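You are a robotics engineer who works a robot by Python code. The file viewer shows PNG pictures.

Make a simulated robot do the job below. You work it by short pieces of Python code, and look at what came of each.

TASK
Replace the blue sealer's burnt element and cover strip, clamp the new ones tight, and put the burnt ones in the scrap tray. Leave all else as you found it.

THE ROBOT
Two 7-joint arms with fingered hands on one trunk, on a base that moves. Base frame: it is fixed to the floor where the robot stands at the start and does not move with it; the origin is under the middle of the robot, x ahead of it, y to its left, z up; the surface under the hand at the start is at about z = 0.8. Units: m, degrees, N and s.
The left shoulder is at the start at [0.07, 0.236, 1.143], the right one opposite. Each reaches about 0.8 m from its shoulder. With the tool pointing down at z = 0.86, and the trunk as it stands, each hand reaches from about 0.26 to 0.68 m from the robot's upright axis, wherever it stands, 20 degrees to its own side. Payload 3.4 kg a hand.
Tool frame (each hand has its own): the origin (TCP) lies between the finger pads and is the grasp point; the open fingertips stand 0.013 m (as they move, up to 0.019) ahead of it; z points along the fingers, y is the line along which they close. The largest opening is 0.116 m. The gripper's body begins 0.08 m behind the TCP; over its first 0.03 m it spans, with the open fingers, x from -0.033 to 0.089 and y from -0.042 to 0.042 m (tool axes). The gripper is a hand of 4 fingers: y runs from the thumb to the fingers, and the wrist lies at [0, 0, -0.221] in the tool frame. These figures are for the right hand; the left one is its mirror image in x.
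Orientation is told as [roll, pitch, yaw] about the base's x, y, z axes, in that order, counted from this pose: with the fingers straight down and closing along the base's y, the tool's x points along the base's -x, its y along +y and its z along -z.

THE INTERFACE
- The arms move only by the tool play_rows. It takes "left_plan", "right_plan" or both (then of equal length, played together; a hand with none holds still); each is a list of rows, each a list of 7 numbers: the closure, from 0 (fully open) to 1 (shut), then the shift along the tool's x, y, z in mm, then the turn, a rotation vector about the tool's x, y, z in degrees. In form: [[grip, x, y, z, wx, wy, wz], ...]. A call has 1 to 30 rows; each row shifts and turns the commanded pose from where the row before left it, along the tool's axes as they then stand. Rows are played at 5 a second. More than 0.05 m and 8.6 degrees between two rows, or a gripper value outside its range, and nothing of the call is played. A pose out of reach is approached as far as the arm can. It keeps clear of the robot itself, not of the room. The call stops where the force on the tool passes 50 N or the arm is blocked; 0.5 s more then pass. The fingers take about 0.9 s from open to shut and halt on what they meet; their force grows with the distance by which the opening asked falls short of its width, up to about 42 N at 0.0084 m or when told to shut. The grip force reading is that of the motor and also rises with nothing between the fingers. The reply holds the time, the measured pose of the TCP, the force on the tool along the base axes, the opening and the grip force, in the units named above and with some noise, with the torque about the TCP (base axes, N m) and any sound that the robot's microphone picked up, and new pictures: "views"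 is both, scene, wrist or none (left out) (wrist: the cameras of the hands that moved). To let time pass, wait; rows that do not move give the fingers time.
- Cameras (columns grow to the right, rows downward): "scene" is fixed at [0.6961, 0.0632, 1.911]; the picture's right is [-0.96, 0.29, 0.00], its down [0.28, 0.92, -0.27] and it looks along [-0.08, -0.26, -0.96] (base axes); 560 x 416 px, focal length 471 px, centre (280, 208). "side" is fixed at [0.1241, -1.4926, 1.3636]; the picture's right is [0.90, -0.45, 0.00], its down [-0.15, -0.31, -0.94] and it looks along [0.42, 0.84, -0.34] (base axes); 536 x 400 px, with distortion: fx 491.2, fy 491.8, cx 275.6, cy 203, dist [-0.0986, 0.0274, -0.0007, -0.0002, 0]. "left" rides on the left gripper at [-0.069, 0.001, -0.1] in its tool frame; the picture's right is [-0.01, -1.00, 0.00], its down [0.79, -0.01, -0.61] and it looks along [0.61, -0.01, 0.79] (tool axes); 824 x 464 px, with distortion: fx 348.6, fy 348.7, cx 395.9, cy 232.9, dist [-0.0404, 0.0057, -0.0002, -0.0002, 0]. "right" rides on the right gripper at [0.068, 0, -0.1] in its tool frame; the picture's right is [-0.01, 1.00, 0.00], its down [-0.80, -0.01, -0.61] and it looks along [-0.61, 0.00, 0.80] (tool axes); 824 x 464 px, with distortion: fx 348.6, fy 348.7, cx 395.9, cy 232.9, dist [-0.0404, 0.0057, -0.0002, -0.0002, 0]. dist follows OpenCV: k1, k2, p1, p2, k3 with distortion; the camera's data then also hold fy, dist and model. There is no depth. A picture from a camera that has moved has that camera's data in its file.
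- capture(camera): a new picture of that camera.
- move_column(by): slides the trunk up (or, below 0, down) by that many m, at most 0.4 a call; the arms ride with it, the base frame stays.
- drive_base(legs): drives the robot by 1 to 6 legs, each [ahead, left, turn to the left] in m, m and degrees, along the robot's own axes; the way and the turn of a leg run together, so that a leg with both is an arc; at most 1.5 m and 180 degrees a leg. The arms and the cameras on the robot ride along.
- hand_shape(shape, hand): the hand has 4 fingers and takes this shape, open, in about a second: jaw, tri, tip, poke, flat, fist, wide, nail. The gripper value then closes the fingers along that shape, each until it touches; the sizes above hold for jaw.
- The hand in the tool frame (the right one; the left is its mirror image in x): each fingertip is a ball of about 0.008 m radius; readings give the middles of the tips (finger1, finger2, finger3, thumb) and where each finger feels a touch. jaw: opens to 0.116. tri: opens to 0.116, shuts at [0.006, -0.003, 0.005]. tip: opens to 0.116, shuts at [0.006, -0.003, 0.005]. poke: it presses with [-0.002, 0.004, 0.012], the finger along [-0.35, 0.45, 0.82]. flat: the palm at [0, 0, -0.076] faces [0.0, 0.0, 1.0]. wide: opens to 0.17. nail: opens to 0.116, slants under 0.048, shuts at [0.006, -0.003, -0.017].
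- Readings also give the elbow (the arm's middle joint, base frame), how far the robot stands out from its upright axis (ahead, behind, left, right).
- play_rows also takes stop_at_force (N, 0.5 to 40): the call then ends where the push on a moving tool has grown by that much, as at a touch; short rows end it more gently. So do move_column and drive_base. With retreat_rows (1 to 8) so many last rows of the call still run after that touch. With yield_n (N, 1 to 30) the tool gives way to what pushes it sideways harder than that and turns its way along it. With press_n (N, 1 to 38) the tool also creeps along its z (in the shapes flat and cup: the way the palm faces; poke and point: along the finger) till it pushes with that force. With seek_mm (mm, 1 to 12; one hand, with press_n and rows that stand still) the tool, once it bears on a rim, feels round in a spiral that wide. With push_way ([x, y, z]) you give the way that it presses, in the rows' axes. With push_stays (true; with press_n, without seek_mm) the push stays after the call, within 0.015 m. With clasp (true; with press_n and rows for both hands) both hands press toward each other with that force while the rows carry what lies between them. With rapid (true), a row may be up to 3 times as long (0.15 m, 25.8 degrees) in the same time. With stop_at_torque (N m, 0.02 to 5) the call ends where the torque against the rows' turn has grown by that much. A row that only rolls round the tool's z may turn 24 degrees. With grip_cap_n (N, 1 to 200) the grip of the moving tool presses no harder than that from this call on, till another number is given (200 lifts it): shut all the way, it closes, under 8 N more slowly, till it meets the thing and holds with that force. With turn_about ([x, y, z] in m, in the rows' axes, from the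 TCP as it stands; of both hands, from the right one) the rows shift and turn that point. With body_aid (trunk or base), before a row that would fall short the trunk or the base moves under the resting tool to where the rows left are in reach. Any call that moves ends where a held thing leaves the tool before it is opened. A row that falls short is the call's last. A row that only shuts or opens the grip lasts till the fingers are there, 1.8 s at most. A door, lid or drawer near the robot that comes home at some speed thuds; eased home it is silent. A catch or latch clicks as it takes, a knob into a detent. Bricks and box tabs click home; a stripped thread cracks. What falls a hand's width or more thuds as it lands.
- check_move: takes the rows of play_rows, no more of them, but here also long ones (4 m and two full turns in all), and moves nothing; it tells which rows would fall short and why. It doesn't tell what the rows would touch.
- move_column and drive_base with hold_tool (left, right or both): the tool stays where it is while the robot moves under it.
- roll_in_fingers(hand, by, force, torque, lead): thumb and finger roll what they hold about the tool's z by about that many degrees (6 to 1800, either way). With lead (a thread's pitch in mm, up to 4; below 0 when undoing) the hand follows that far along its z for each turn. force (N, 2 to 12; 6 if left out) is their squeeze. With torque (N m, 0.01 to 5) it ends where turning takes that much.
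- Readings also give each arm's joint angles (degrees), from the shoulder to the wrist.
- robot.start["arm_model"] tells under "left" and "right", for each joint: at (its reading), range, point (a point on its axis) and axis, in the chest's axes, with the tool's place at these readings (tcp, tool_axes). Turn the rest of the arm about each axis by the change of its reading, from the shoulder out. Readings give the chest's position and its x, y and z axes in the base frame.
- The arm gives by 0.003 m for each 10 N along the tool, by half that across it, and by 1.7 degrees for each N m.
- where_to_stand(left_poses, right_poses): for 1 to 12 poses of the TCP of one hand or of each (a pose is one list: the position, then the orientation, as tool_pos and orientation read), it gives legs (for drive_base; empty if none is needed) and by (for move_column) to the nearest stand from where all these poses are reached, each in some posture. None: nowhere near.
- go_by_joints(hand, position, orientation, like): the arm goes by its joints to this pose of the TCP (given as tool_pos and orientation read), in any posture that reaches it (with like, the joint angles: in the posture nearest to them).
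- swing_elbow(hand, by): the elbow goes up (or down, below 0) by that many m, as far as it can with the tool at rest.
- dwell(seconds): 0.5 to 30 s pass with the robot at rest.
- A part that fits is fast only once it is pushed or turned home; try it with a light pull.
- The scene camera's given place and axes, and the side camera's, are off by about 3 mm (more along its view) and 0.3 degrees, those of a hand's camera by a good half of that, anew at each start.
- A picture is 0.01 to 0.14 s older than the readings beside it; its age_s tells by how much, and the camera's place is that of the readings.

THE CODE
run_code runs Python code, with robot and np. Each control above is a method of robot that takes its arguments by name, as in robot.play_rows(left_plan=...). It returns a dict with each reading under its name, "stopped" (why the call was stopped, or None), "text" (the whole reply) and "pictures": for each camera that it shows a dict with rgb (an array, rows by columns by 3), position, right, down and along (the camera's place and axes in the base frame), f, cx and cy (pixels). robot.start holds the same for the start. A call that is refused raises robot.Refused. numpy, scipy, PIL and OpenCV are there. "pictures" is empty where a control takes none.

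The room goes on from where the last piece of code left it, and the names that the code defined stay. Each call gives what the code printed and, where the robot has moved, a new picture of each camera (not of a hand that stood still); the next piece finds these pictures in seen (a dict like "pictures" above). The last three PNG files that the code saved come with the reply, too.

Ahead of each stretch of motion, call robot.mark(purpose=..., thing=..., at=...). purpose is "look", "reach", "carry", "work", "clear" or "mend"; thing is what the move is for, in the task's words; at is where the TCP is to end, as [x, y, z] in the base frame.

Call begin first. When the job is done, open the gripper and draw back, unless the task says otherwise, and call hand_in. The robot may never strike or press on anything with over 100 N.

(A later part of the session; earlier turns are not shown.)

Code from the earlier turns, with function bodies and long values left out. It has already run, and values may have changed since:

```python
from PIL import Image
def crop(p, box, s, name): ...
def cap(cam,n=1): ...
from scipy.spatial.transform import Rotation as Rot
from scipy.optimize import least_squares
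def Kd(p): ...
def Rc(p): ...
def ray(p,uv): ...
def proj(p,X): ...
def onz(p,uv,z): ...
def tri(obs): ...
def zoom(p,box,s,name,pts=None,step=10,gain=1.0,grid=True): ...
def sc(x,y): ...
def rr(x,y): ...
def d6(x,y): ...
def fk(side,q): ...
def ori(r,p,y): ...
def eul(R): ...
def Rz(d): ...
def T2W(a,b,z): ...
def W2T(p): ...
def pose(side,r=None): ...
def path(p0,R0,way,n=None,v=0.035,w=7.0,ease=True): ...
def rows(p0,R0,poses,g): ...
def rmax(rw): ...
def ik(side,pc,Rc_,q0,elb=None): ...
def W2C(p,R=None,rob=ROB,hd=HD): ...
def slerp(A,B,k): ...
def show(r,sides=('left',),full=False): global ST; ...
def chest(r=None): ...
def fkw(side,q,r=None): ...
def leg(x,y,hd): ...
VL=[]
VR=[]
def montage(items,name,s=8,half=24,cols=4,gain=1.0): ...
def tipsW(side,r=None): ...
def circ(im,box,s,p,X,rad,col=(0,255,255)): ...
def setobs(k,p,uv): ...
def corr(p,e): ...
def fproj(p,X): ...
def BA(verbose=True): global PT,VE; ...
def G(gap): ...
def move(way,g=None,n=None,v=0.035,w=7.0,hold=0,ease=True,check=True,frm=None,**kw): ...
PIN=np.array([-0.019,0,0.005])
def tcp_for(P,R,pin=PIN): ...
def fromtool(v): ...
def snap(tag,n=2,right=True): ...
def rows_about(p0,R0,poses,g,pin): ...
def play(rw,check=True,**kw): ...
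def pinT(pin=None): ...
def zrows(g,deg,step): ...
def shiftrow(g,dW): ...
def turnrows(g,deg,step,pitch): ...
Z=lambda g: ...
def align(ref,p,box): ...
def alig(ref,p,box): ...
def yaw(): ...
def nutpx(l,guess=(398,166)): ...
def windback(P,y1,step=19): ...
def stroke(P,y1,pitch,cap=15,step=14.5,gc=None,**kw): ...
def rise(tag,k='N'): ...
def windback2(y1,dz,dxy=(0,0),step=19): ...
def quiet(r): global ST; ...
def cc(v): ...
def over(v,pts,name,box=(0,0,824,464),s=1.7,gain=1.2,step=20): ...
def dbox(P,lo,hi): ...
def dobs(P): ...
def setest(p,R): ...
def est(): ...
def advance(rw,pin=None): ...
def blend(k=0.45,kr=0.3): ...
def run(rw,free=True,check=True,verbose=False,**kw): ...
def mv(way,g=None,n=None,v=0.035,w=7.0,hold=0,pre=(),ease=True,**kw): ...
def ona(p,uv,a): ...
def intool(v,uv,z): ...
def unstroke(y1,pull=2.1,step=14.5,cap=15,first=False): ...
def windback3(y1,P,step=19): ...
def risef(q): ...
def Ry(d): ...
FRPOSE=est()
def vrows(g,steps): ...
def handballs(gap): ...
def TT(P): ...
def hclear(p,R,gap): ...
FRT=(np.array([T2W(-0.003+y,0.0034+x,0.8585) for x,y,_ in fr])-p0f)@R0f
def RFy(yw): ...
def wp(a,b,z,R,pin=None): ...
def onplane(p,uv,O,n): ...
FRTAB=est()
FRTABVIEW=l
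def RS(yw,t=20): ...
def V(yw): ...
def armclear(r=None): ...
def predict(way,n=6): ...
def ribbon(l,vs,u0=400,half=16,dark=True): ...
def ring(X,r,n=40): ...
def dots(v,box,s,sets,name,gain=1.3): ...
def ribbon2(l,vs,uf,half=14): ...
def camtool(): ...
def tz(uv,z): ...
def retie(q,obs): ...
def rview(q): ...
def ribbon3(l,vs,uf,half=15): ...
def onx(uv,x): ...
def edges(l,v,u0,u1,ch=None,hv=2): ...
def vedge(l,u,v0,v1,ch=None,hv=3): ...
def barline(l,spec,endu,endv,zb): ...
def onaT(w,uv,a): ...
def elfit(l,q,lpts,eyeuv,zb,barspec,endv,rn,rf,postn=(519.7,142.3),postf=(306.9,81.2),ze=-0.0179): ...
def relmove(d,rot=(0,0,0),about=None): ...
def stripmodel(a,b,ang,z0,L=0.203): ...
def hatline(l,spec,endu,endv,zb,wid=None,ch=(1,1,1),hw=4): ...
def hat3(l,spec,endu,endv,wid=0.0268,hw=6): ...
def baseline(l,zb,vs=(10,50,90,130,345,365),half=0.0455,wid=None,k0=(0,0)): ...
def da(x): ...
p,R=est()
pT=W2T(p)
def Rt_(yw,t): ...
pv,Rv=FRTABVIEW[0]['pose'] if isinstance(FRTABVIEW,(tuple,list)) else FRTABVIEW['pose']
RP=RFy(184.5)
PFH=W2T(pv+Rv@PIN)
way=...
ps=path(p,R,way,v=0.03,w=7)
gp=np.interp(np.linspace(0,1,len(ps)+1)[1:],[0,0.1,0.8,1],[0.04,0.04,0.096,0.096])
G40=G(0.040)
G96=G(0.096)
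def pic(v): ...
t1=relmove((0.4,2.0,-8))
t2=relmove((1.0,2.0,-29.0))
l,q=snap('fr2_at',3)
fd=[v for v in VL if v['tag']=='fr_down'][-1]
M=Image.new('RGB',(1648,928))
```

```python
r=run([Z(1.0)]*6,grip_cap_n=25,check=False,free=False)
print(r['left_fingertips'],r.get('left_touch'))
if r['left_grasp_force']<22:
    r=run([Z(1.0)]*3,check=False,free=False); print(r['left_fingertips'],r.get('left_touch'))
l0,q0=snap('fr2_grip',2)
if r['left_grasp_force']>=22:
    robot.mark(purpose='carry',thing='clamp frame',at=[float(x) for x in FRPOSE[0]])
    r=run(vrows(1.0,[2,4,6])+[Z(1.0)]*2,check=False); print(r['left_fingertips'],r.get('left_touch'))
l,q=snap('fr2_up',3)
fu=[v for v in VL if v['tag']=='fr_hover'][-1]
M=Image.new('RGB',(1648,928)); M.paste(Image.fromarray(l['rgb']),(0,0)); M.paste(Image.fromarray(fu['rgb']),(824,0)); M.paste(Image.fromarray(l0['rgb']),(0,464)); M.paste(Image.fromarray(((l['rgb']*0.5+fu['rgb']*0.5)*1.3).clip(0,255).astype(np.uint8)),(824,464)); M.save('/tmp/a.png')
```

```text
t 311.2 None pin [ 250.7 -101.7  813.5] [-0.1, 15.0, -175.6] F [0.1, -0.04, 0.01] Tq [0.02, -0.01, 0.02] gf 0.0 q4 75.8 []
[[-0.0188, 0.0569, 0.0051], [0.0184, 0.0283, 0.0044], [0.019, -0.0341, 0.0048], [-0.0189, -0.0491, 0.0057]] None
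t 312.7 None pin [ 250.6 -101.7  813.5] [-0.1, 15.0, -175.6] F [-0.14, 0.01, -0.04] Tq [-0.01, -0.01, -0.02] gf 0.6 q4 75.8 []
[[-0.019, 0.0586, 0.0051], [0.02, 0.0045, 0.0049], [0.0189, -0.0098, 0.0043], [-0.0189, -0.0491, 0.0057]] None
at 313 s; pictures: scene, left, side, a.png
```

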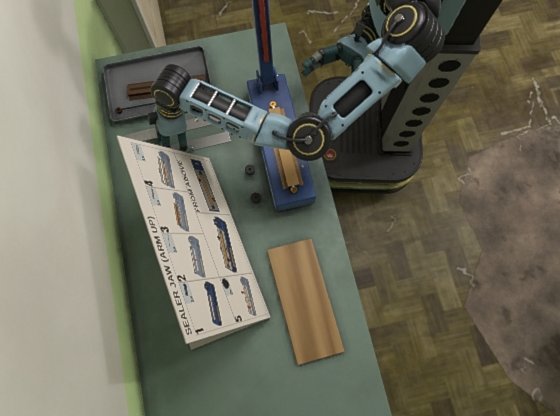

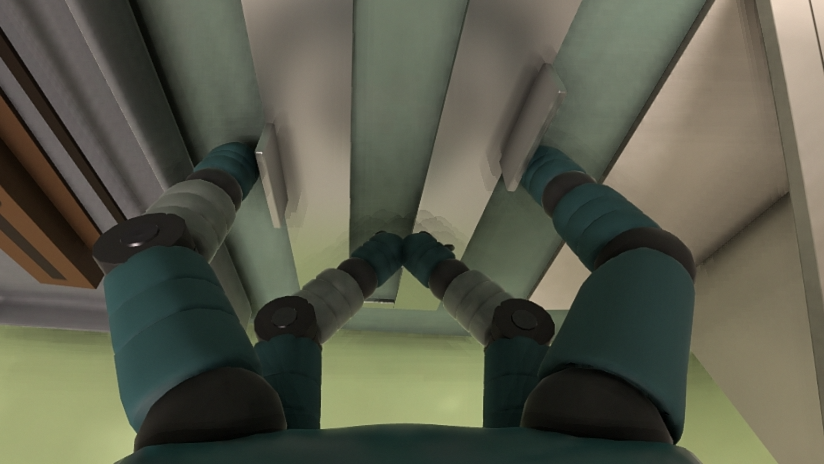

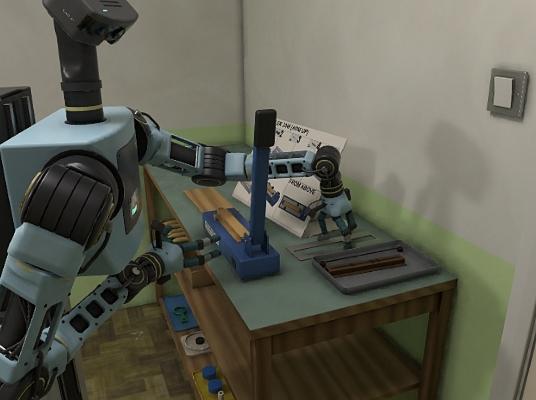

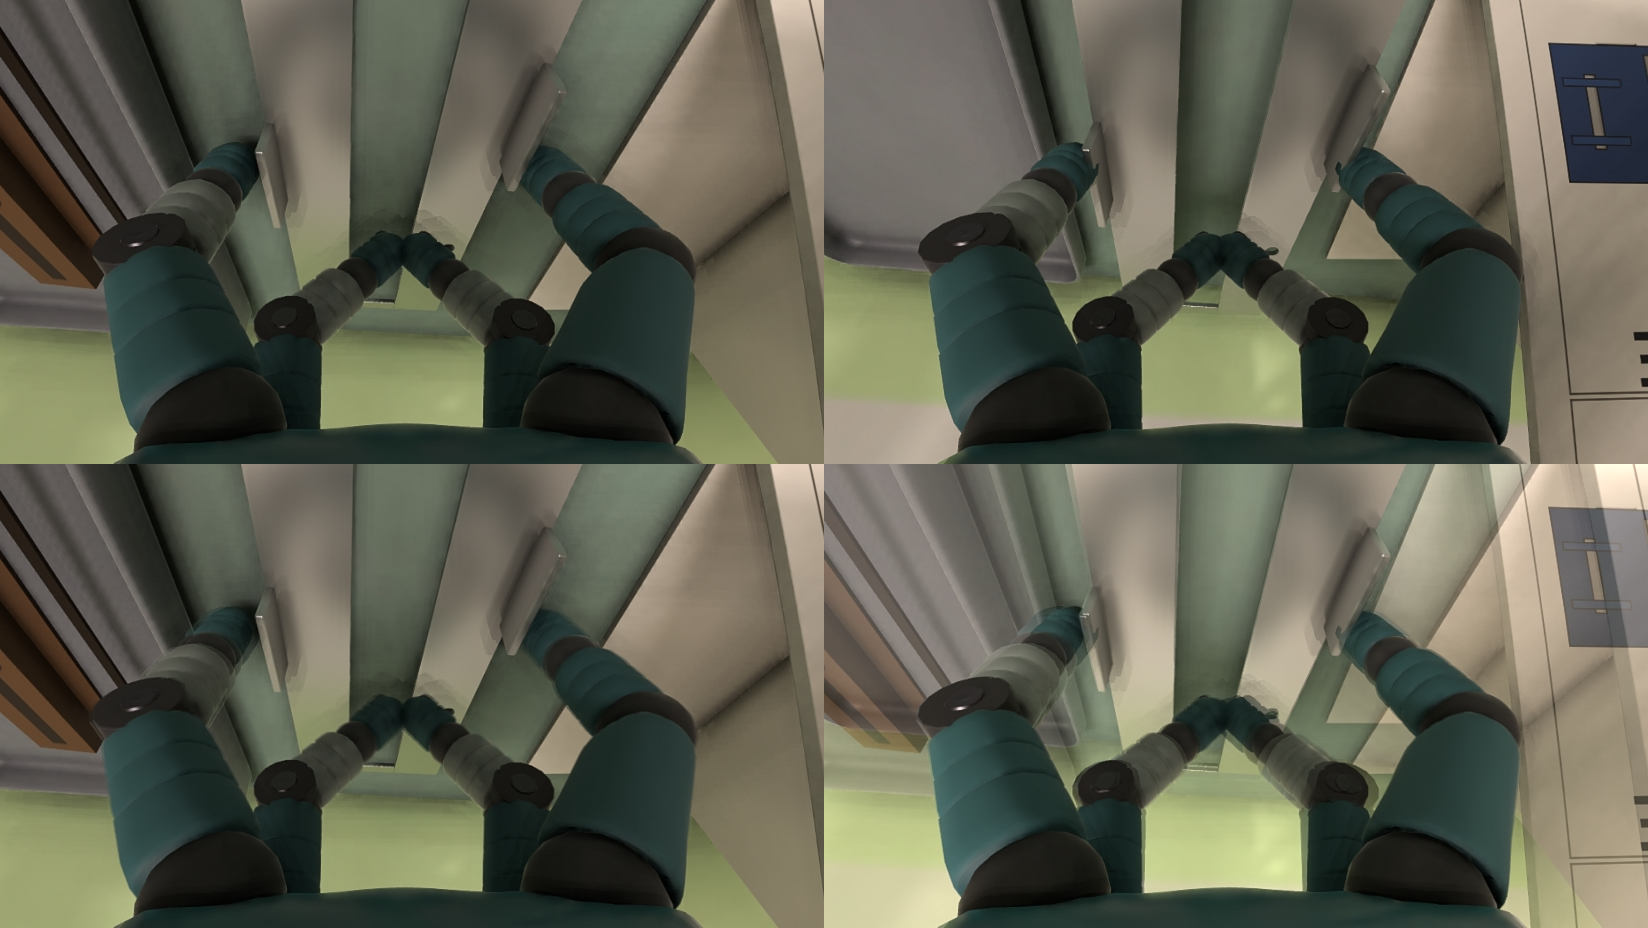

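```python
for i in range(3):
    r=run([Z(1.0)]*4,check=False,free=False); print(r['left_fingertips'],r.get('left_touch'))
    if r['left_grasp_force']>=22: break
l0,q0=snap('fr2_grip',2)
if r['left_grasp_force']>=22:
    robot.mark(purpose='carry',thing='clamp frame',at=[float(x) for x in FRPOSE[0]])
    r=run(vrows(1.0,[2,4,6])+[Z(1.0)]*2,check=False); print(r['left_fingertips'],r.get('left_touch'))
l,q=snap('fr2_up',3)
M=Image.new('RGB',(1648,928)); M.paste(Image.fromarray(l['rgb']),(0,0)); M.paste(Image.fromarray(fu['rgb']),(824,0)); M.paste(Image.fromarray(l0['rgb']),(0,464)); M.paste(Image.fromarray(((l['rgb']*0.5+fu['rgb']*0.5)*1.3).clip(0,255).astype(np.uint8)),(824,464)); M.save('/tmp/a.png')
```

```text
t 313.9 None pin [ 250.7 -101.5  813. ] [0.0, 15.1, -175.7] F [-0.23, 0.52, -0.08] Tq [-0.06, -0.06, -0.06] gf 24.9 q4 75.9 []
[[-0.0192, 0.0519, 0.0049], [0.0188, 0.0036, 0.0055], [0.0193, -0.0059, 0.0035], [-0.0191, -0.0438, 0.0044]] [[-0.0177, 0.047, 0.0041], None, None, [-0.0195, -0.0392, 0.0043]]
t 315.1 None pin [ 250.3 -102.1  824.7] [-0.1, 15.1, -175.7] F [-0.5, 0.24, -3.12] Tq [0.02, -0.05, -0.01] gf 25.2 q4 77.0 []
   meas-est mm [-0.3 -0.1 -1.8] deg [ 0.08 -0.12 -0.18]
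[[-0.0192, 0.0519, 0.0049], [0.0188, 0.0036, 0.0055], [0.0187, -0.006, 0.0045], [-0.0191, -0.0438, 0.0044]] [[-0.0179, 0.0473, 0.0043], None, None, [-0.0186, -0.0387, 0.0046]]
at 315 s; pictures: scene, left, side, a.png
```

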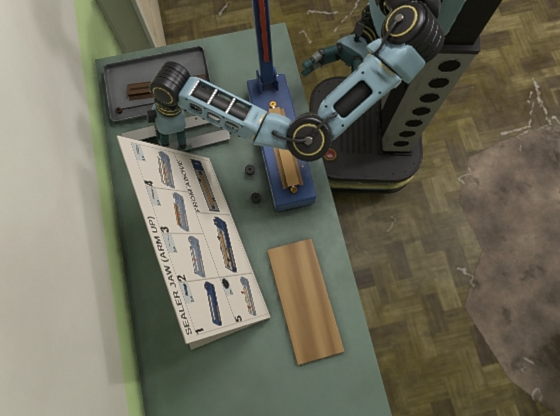

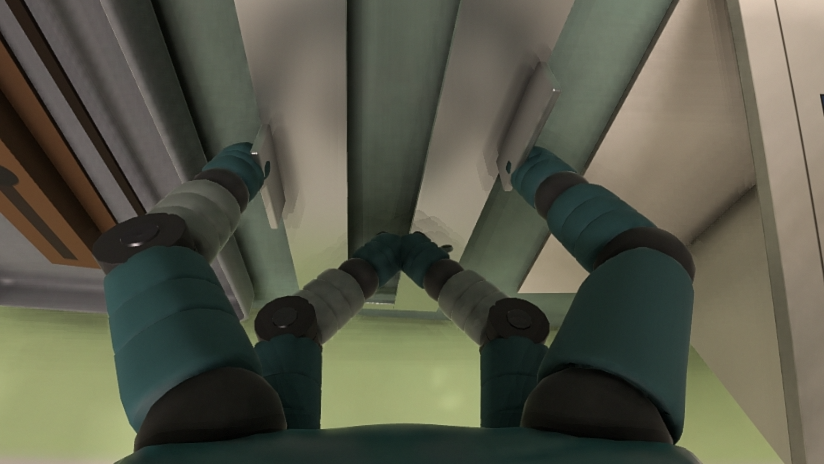

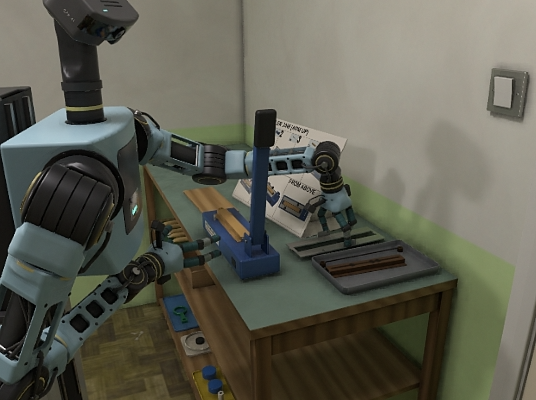

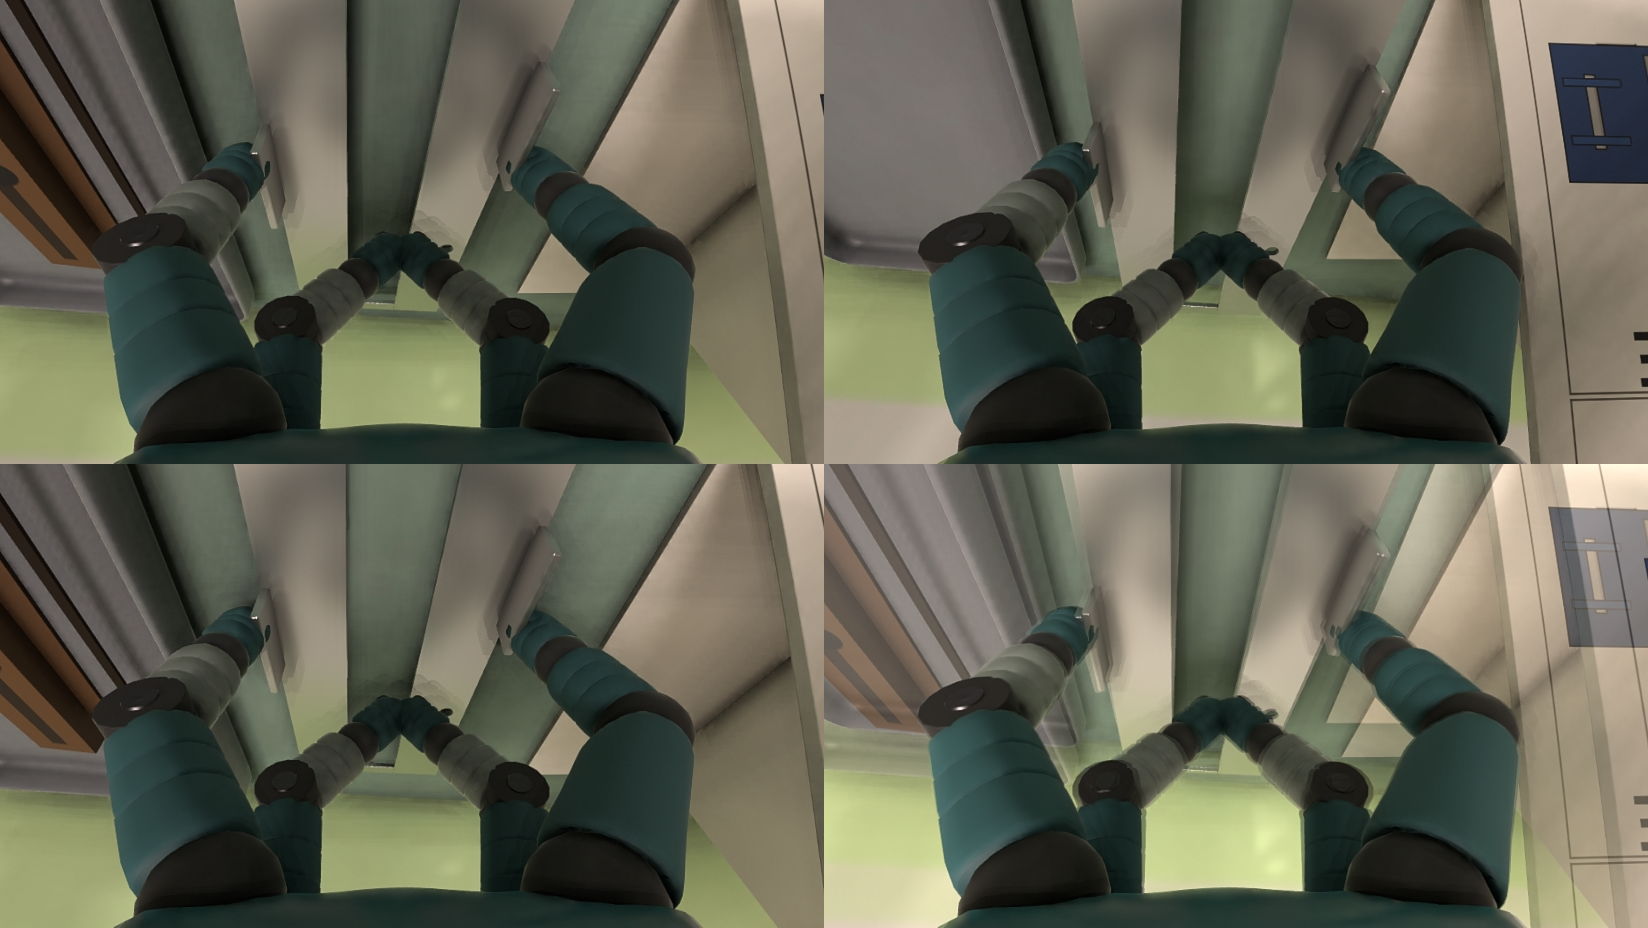

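```python
FR2=l
FRT2=FRT+np.array([0,0.002,0])
def fclear(p,R): return dobs(TT(p+FRT2@R.T)).min()
p,R=est(); P0=W2T(p+R@PIN); print(P0)
way=[wp(P0[0]-0.004,P0[1]-0.001,0.85,RP),wp(0.222,-0.104,0.875,RP),wp(0.17,-0.085,0.905,RFy(172)),wp(0.11,-0.035,0.918,RFy(145)),wp(0.05,0.002,0.918,RFy(115)),wp(0.005,0.004,0.908,RFy(96)),wp(-0.0029,0.0034,0.894,RFy(94.5))]
ps=path(p,R,way,v=0.025,w=5.5); print(len(ps))
print([round(hclear(a,b,0.08)*1000) for a,b in ps]); print([round(fclear(a,b)*1000) for a,b in ps])
print([round(TT(a+FRT2@b.T)[:,2].min()*1000) for a,b in ps])
```

```text
[ 0.2504 -0.1021  0.8257]
23
[13, 14, 12, 15, 17, 18, 24, 31, 38, 45, 52, 60, 55, 53, 52, 52, 52, 52, 51, 49, 46, 42, 28]
[20, 27, 37, 36, 27, 31, 30, 30, 31, 34, 38, 45, 47, 47, 47, 47, 36, 17, 5, 7, 9, 12, 12]
[828, 843, 856, 868, 880, 889, 894, 898, 901, 903, 904, 904, 904, 904, 904, 904, 904, 904, 903, 901, 898, 894, 880]
at 315 s; pictures: none, as the robot has not moved
```

```python
way=[wp(P0[0]-0.004,P0[1]-0.001,0.85,RP),wp(0.222,-0.104,0.875,RP),wp(0.17,-0.085,0.905,RFy(172)),wp(0.11,-0.03,0.918,RFy(145)),wp(0.05,0.014,0.918,RFy(115)),wp(0.005,0.013,0.91,RFy(96)),wp(-0.0009,0.0034,0.895,RFy(94.0))]
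ps=path(p,R,way,v=0.025,w=5.5)
hc=[round(hclear(a,b,0.08)*1000) for a,b in ps]; fc=[round(fclear(a,b)*1000) for a,b in ps]; print(hc,fc)
assert min(hc)>=10 and min(fc)>=9
r=mv(way,g=1.0,v=0.025,w=5.5,hold=2)
print(r['left_fingertips'],r.get('left_touch'))
l,q=snap('fr2_over',3)
Image.fromarray(l['rgb']).resize((1648,928)).save('/tmp/a.png')
zoom(q,(240,30,600,210),4.4,'/tmp/b.png',gain=1.4)
```

```text
[13, 14, 12, 15, 17, 18, 24, 31, 38, 45, 52, 59, 55, 53, 52, 52, 52, 52, 51, 50, 47, 43, 29] [20, 27, 37, 36, 27, 31, 30, 29, 29, 31, 35, 42, 47, 47, 47, 47, 39, 21, 16, 17, 19, 21, 12]
t 320.2 None pin [ -2.7   3.7 893.8] [0.0, 15.2, 93.9] F [0.12, -0.06, -3.75] Tq [-0.08, -0.03, 0.01] gf 24.6 q4 134.9 []
   meas-est mm [-1.8  0.4 -1.1] deg [-0.2  -0.01 -0.1 ]
[[-0.0192, 0.0519, 0.0049], [0.0188, 0.0036, 0.0055], [0.0187, -0.006, 0.0045], [-0.0191, -0.0438, 0.0044]] [[-0.0176, 0.0467, 0.0045], None, None, [-0.0192, -0.0393, 0.0041]]
at 320 s; pictures: scene, left, side, a.png, b.png
```

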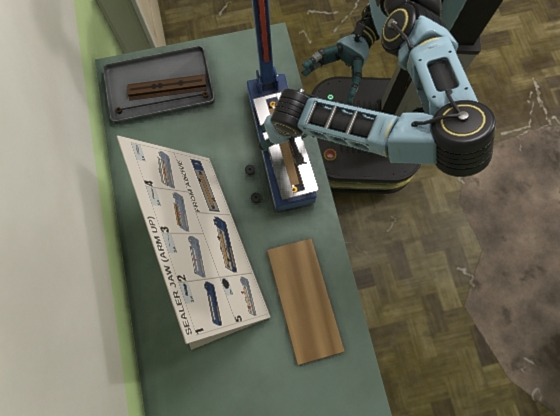

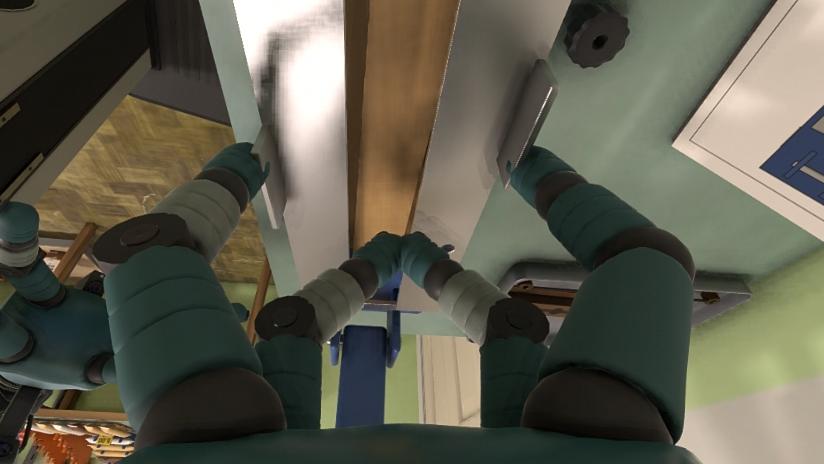

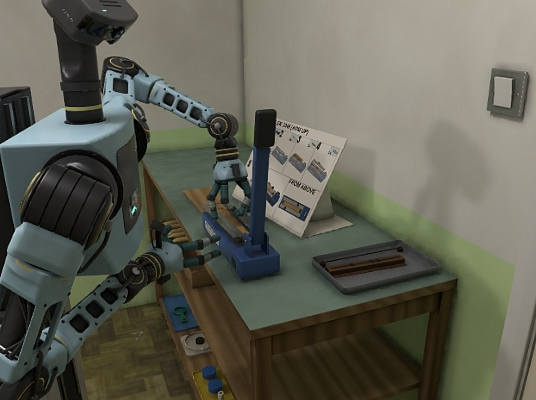

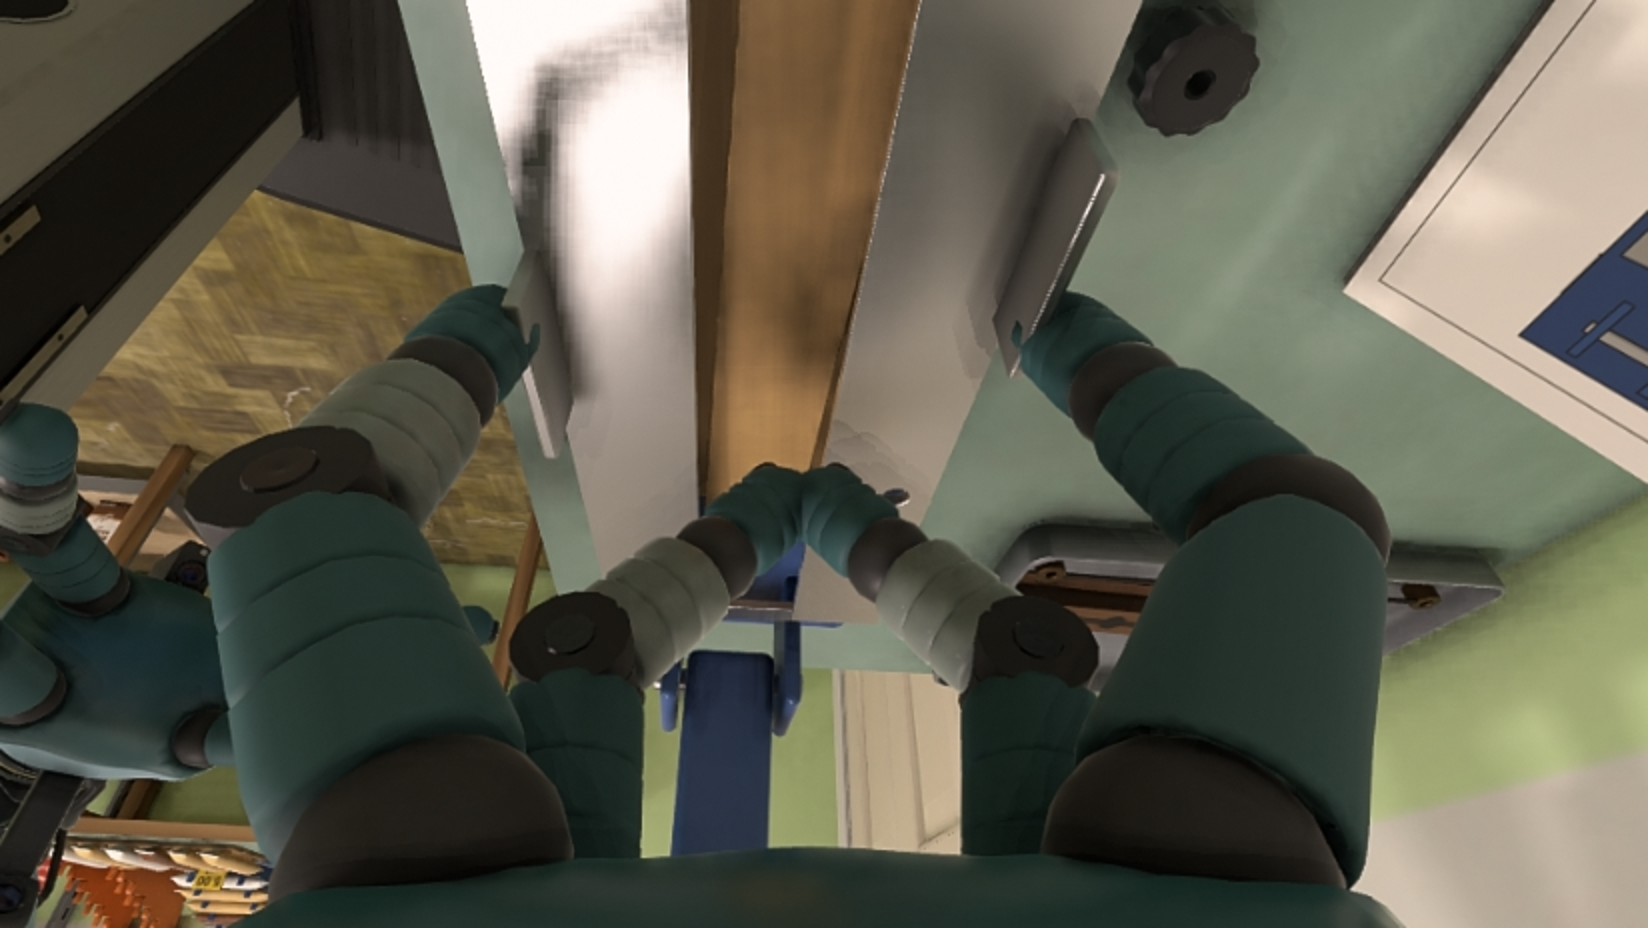

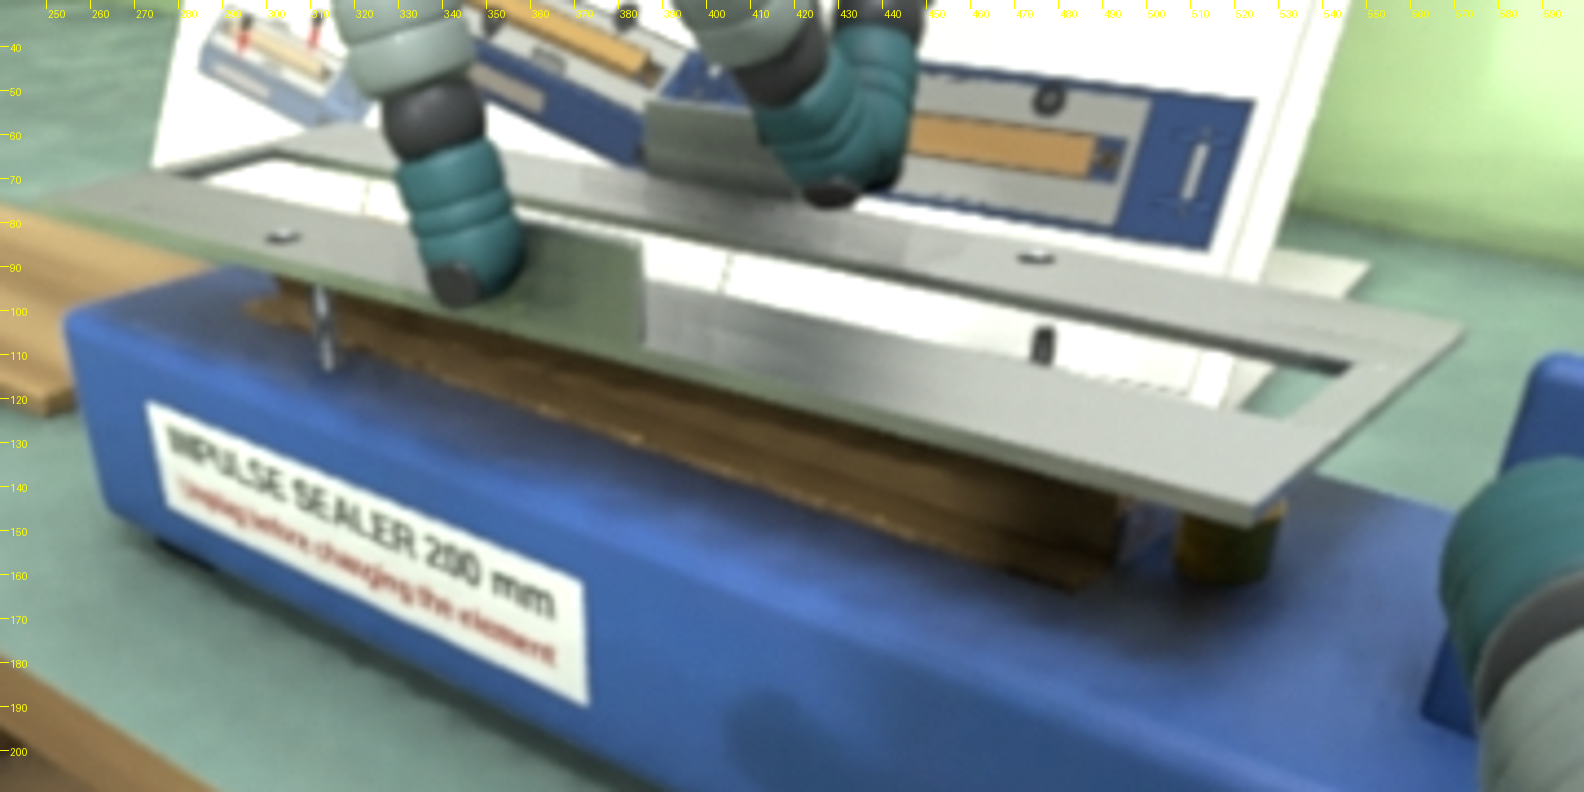

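```python
qs=[v for v in VR if v['tag']=='fr_pre'][-1]; qg=[v for v in VR if v['tag']=='fr_grip3'][-1]
zoom(qs,(240,50,600,230),4.4,'/tmp/b.png',gain=1.4)
montage([(q,uv,n) for uv,n in (((303.8,83.2),'hN'),((474.8,88),'hF'),((311.8,93),'sN'),((477,104),'sF'),((523.7,144.5),'c1'),((572.5,103),'c2'),((546,112),'s2'),((529,124.5),'s1'),((248,75.5),'c3'),((310,57),'c4'),((277,69),'s3'),((302,63),'s4'))],'/tmp/a.png',s=12,half=16,cols=4,gain=1.3)
```

```text
at 320 s; pictures: b.png, a.png
```

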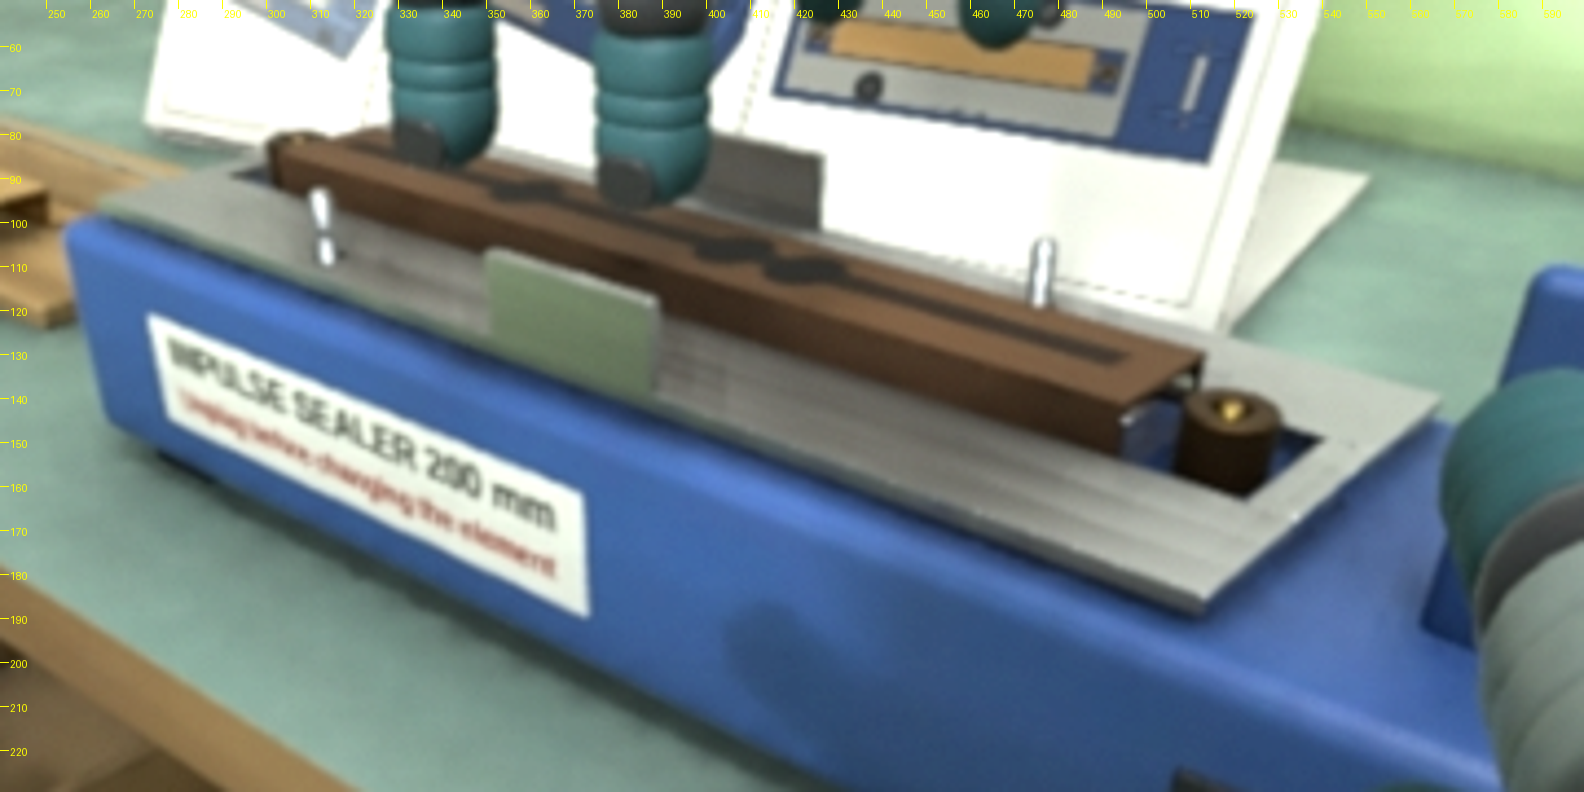

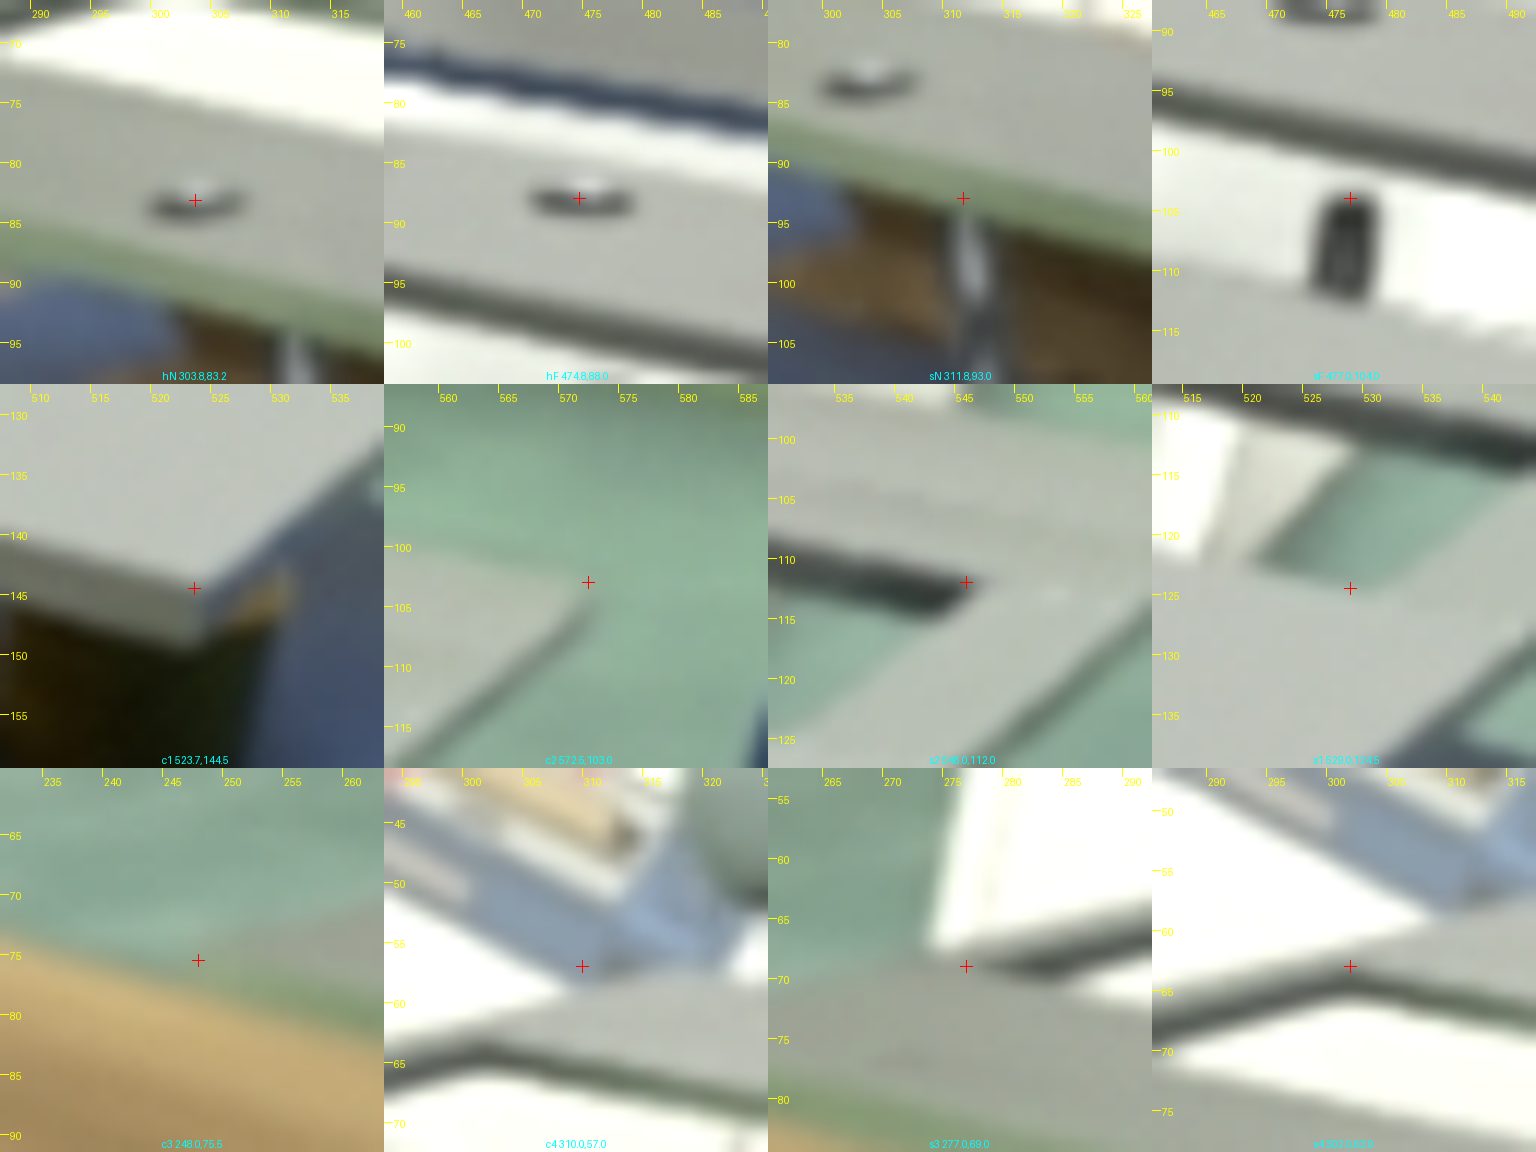

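```python
def T2Wv(X): return np.array([T2W(*x) for x in np.atleast_2d(X)])
ws=rview(qs)
SEAT={'c1':(513.2,185.2),'c2':(567.2,139.7),'s1':(523.3,162.8),'s2':(540.8,148.8),'c3':(252.3,94.8),'s3':(281,89.3)}
for k_,uv in SEAT.items(): print(k_,(W2T(onz(ws,uv,0.861))*1000).round(1))
w=rview(q)
SN=onaT(w,(311.8,92.7),-0.0366); SF=onaT(w,(477,104),0.0308); print('studs',SN*1000,SF*1000)
def lineT(l,pts,z):
    c=cc(l); P_=np.array([W2T(onz(c,uv,z)) for uv in pts]); k=np.polyfit(P_[:,1],P_[:,0],1); return k,P_
def trace(l,u0,v0,u1,v1,n=7,hw=3,ch=(1,1,1)):
    out=[]
    for v in np.linspace(v0,v1,n).round().astype(int):
        u=int(round(u0+(u1-u0)*(v-v0)/(v1-v0))); out.append((edges(l,int(v),u-hw,u+hw,ch,hv=1),int(v)))
    return out
zoom(l,(325,0,475,250),6,'/tmp/a.png',gain=1.5,step=10)
print(W2T(l['pose'][0]))
```

```text
c1 [ -45.1 -127.   861. ]
c2 [  40.7 -126.9  861. ]
s1 [ -15.  -119.1  861. ]
s2 [  12.7 -118.9  861. ]
c3 [-50.  140.6 861. ]
s3 [-21.6 134.6 861. ]
studs [-36.6     62.3738 874.1563] [ 30.8    -56.61   873.3762]
[-0.0005 -0.0132  0.9036]
at 320 s; pictures: a.png
```

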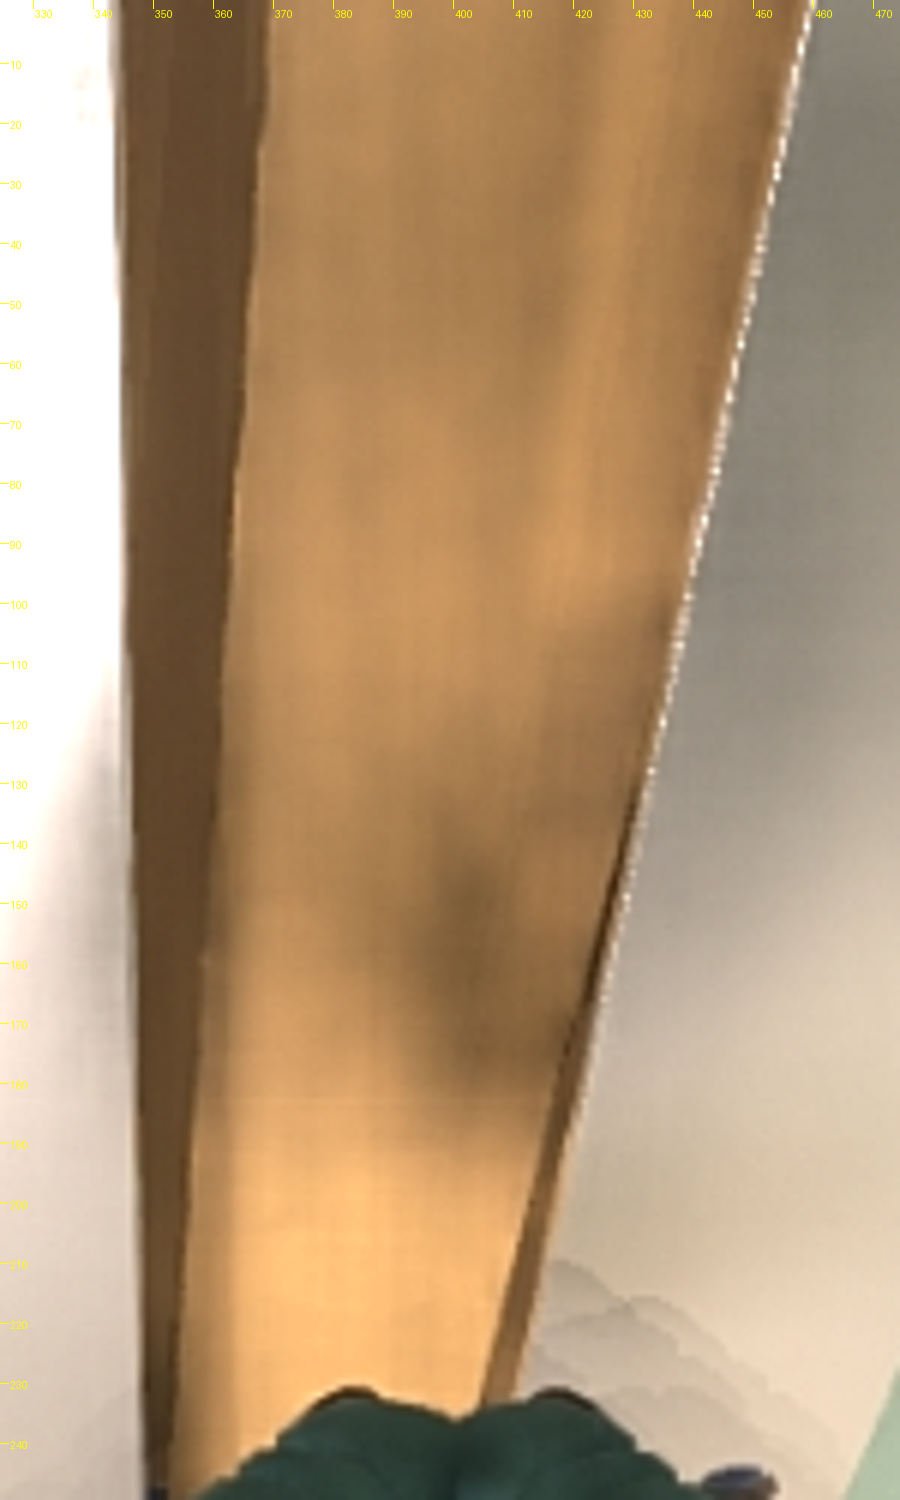

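```python
C2=np.array([-0.0029,0.0032])
def frfit(l,q,robs,lines,hole=None,x0=None,verbose=True):
    w=rview(q); c=cc(l); oT=W2T(c['position'])
    def rayT(uv): o,v=ray(c,uv); return W2T(o+v)-W2T(o)
    RL={k:np.array([rayT(uv) for uv in pts]) for k,pts in lines.items()}
    def mod(d):
        L,W_,SL,SW=d; return {'c1':(-W_,-L),'c2':(W_,-L),'c3':(-W_,L),'c4':(W_,L),'s1':(-SW,-SL),'s2':(SW,-SL),'s3':(-SW,SL),'s4':(SW,SL),'hN':(-0.0337,0.0597),'hF':(0.0337,-0.0597)}
    def res(x):
        t=np.r_[C2+x[:2],x[2]]; Rf=Rot.from_rotvec(x[3:6]).as_matrix(); m=mod(x[6:10]); out=[]
        for k_,(uv,sg) in robs.items(): out+=list((fproj(w,T2W(*(t+Rf@np.r_[m[k_],0])))[0]-uv)/sg)
        Rs=Rot.from_rotvec([0,0,x[12]]).as_matrix(); ts=np.r_[C2+x[10:12],x[13]]
        for k_,uv in SEAT.items(): out+=list((fproj(ws,T2W(*(ts+Rs@np.r_[m[k_],0])))[0]-uv)/(0.5 if k_ not in('c3','s3') else 1.2))
        out+=[x[10]/0.0007,x[11]/0.0007,x[12]/0.008,(x[13]-0.861)/0.0006]
        o=oT+x[14:17]; Rc_=Rot.from_rotvec([0,0,x[17]]).as_matrix(); out+=list(x[14:17]/0.001)+[x[17]/0.002,x[18]/0.0004,x[19]/0.004]
        for k_,V_ in RL.items():
            V_=V_@Rc_.T
            if k_[0]=='h': P_=o+V_*((0.870-o[2])/V_[:,2:3]); out+=list((P_[:,0]-(C2[0]+x[18]-x[19]*(P_[:,1]-C2[1])+(-0.0134 if k_[1]=='L' else 0.0134)))/0.0003)
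            else:
                ol=Rf.T@(o-t); Vl=V_@Rf; P_=ol+Vl*((0-ol[2])/Vl[:,2:3])
                if k_=='F': out+=list((P_[0,:2]-m['hF'])/[0.0005,0.0012])
                else: out+=list((P_[:,0]-(-1 if k_[1]=='L' else 1)*(x[9] if k_[0]=='s' else x[7]))/0.0003)
        return np.array(out)
    x=np.r_[0,0,0.884,0,0,0,0.13,0.043,0.122,0.014,0,0,0,0.861,0,0,0,0,0,0] if x0 is None else x0
    s=least_squares(res,x,x_scale=0.001); x=s.x; cov=np.linalg.inv(s.jac.T@s.jac)
    t=np.r_[C2+x[:2],x[2]]; Rf=Rot.from_rotvec(x[3:6]).as_matrix(); m=mod(x[6:10])
    print('frame d',(x[:3]*1000).round(2),'rot',np.degrees(x[3:6]).round(2),'sd',(np.sqrt(np.diag(cov))[:3]*1000).round(2),np.degrees(np.sqrt(np.diag(cov))[3:6]).round(2),'dims',(x[6:10]*1000).round(1),'seat',(x[10:12]*1000).round(1),np.degrees(x[12]).round(2),x[13].round(4),'cam',(x[14:17]*1000).round(1),np.degrees(x[17]).round(2),'hat',(x[18]*1000).round(2),np.degrees(x[19]).round(2),'chi',(2*s.cost).round(1),len(s.fun))
    for k_,S_ in (('hN',SN),('hF',SF)): print(k_,((t+Rf@np.r_[m[k_],0]-S_)*1000).round(2))
    if verbose: print(s.fun.round(1))
    return x
lines={'sL':[(343.7,5),(344.5,50),(345.7,110),(346.8,170),(348,230)],'sR':[(458,5),(449.8,50),(437.3,110),(424.3,170),(411,228)],'hL':[(369,5),(366,55),(361.7,115),(357.7,175),(354,230)],'hR':[(426.5,145),(419,172),(411.7,200),(404.7,230)],'F':[(447.5,247.5)]}
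robs={'hN':((303.8,83.2),0.3),'hF':((475,88),0.3),'c1':((524.2,145),0.5),'c2':((573.3,102.7),0.7),'s2':((547.3,112),0.5),'s1':((530,125.2),0.5),'s4':((302,62.8),0.7),'c3':((246,74.5),1.5)}
xf=frfit(l,q,robs,lines)
```

```text
frame d [ -3.24   1.87 883.89] rot [-0.65 -0.64  2.44] sd [0.31 0.3  0.17] [0.1  0.22 0.15] dims [130.8  43.5 122.9  14.6] seat [-1.9  0.4] 0.92 0.8616 cam [0.5 0.4 0.9] -0.02 hat 0.03 0.09 chi 67.1 59
hN [-5.74  0.9   8.68]
hF [-0.73  3.47 11.57]
[ 0.6  0.1 -1.4  0.  -0.9 -0.1  1.   0.3  1.  -0.2  0.9  0.1 -0.9 -0.4 -0.4 -0.3  1.4  0.7 -0.6 -2.1 -1.6  1.2 -0.3 -0.6  2.7  0.7  4.1  0.7 -2.7  0.5  2.
  1.   0.5  0.4  0.9 -0.2  0.1  0.4 -0.5 -0.4 -0.   0.2  0.4 -0.5  0.5  0.7  0.3 -1.2 -0.3  0.3  0.4  0.8  1.1 -0.1 -0.9 -1.2 -0.   0.4 -0.4]
at 320 s; pictures: none, as the robot has not moved
```

```python
pm,Rm=l['pose']; FC=Rm.T@(T2W(C2[0]+xf[0],C2[1]+xf[1],xf[2])-pm); print(FC)
tg=relmove((3.1,-2.0,-4.3),(0.6,0.5,-2.4),about=FC)
r=mv([tg],g=1.0,n=3,hold=2,free=False)
l,q=snap('fr2_over2',3)
zoom(l,(325,0,475,250),5,'/tmp/c.png',gain=1.5,step=10)
zoom(q,(240,40,600,200),4.4,'/tmp/b.png',gain=1.4)
w=rview(q); L_,W__,SL_,SW_=xf[6:10]
MOD={'c1':(-W__,-L_),'c2':(W__,-L_),'c3':(-W__,L_),'s1':(-SW_,-SL_),'s2':(SW_,-SL_),'s4':(SW_,SL_),'hN':(-0.0337,0.0597),'hF':(0.0337,-0.0597)}
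montage([(q,fproj(w,T2W(C2[0]+v[0],C2[1]+v[1],0.8796))[0],k_) for k_,v in MOD.items()],'/tmp/a.png',s=12,half=16,cols=4,gain=1.3)
```

```text
[-0.0233  0.0032  0.0141]
t 321.3 None pin [  1.8   2.  889.4] [0.3, 14.8, 91.5] F [-0.09, 0.22, -3.97] Tq [-0.03, 0.0, 0.03] gf 25.1 q4 133.5 []
at 321 s; pictures: scene, left, side, c.png, b.png, a.png
```

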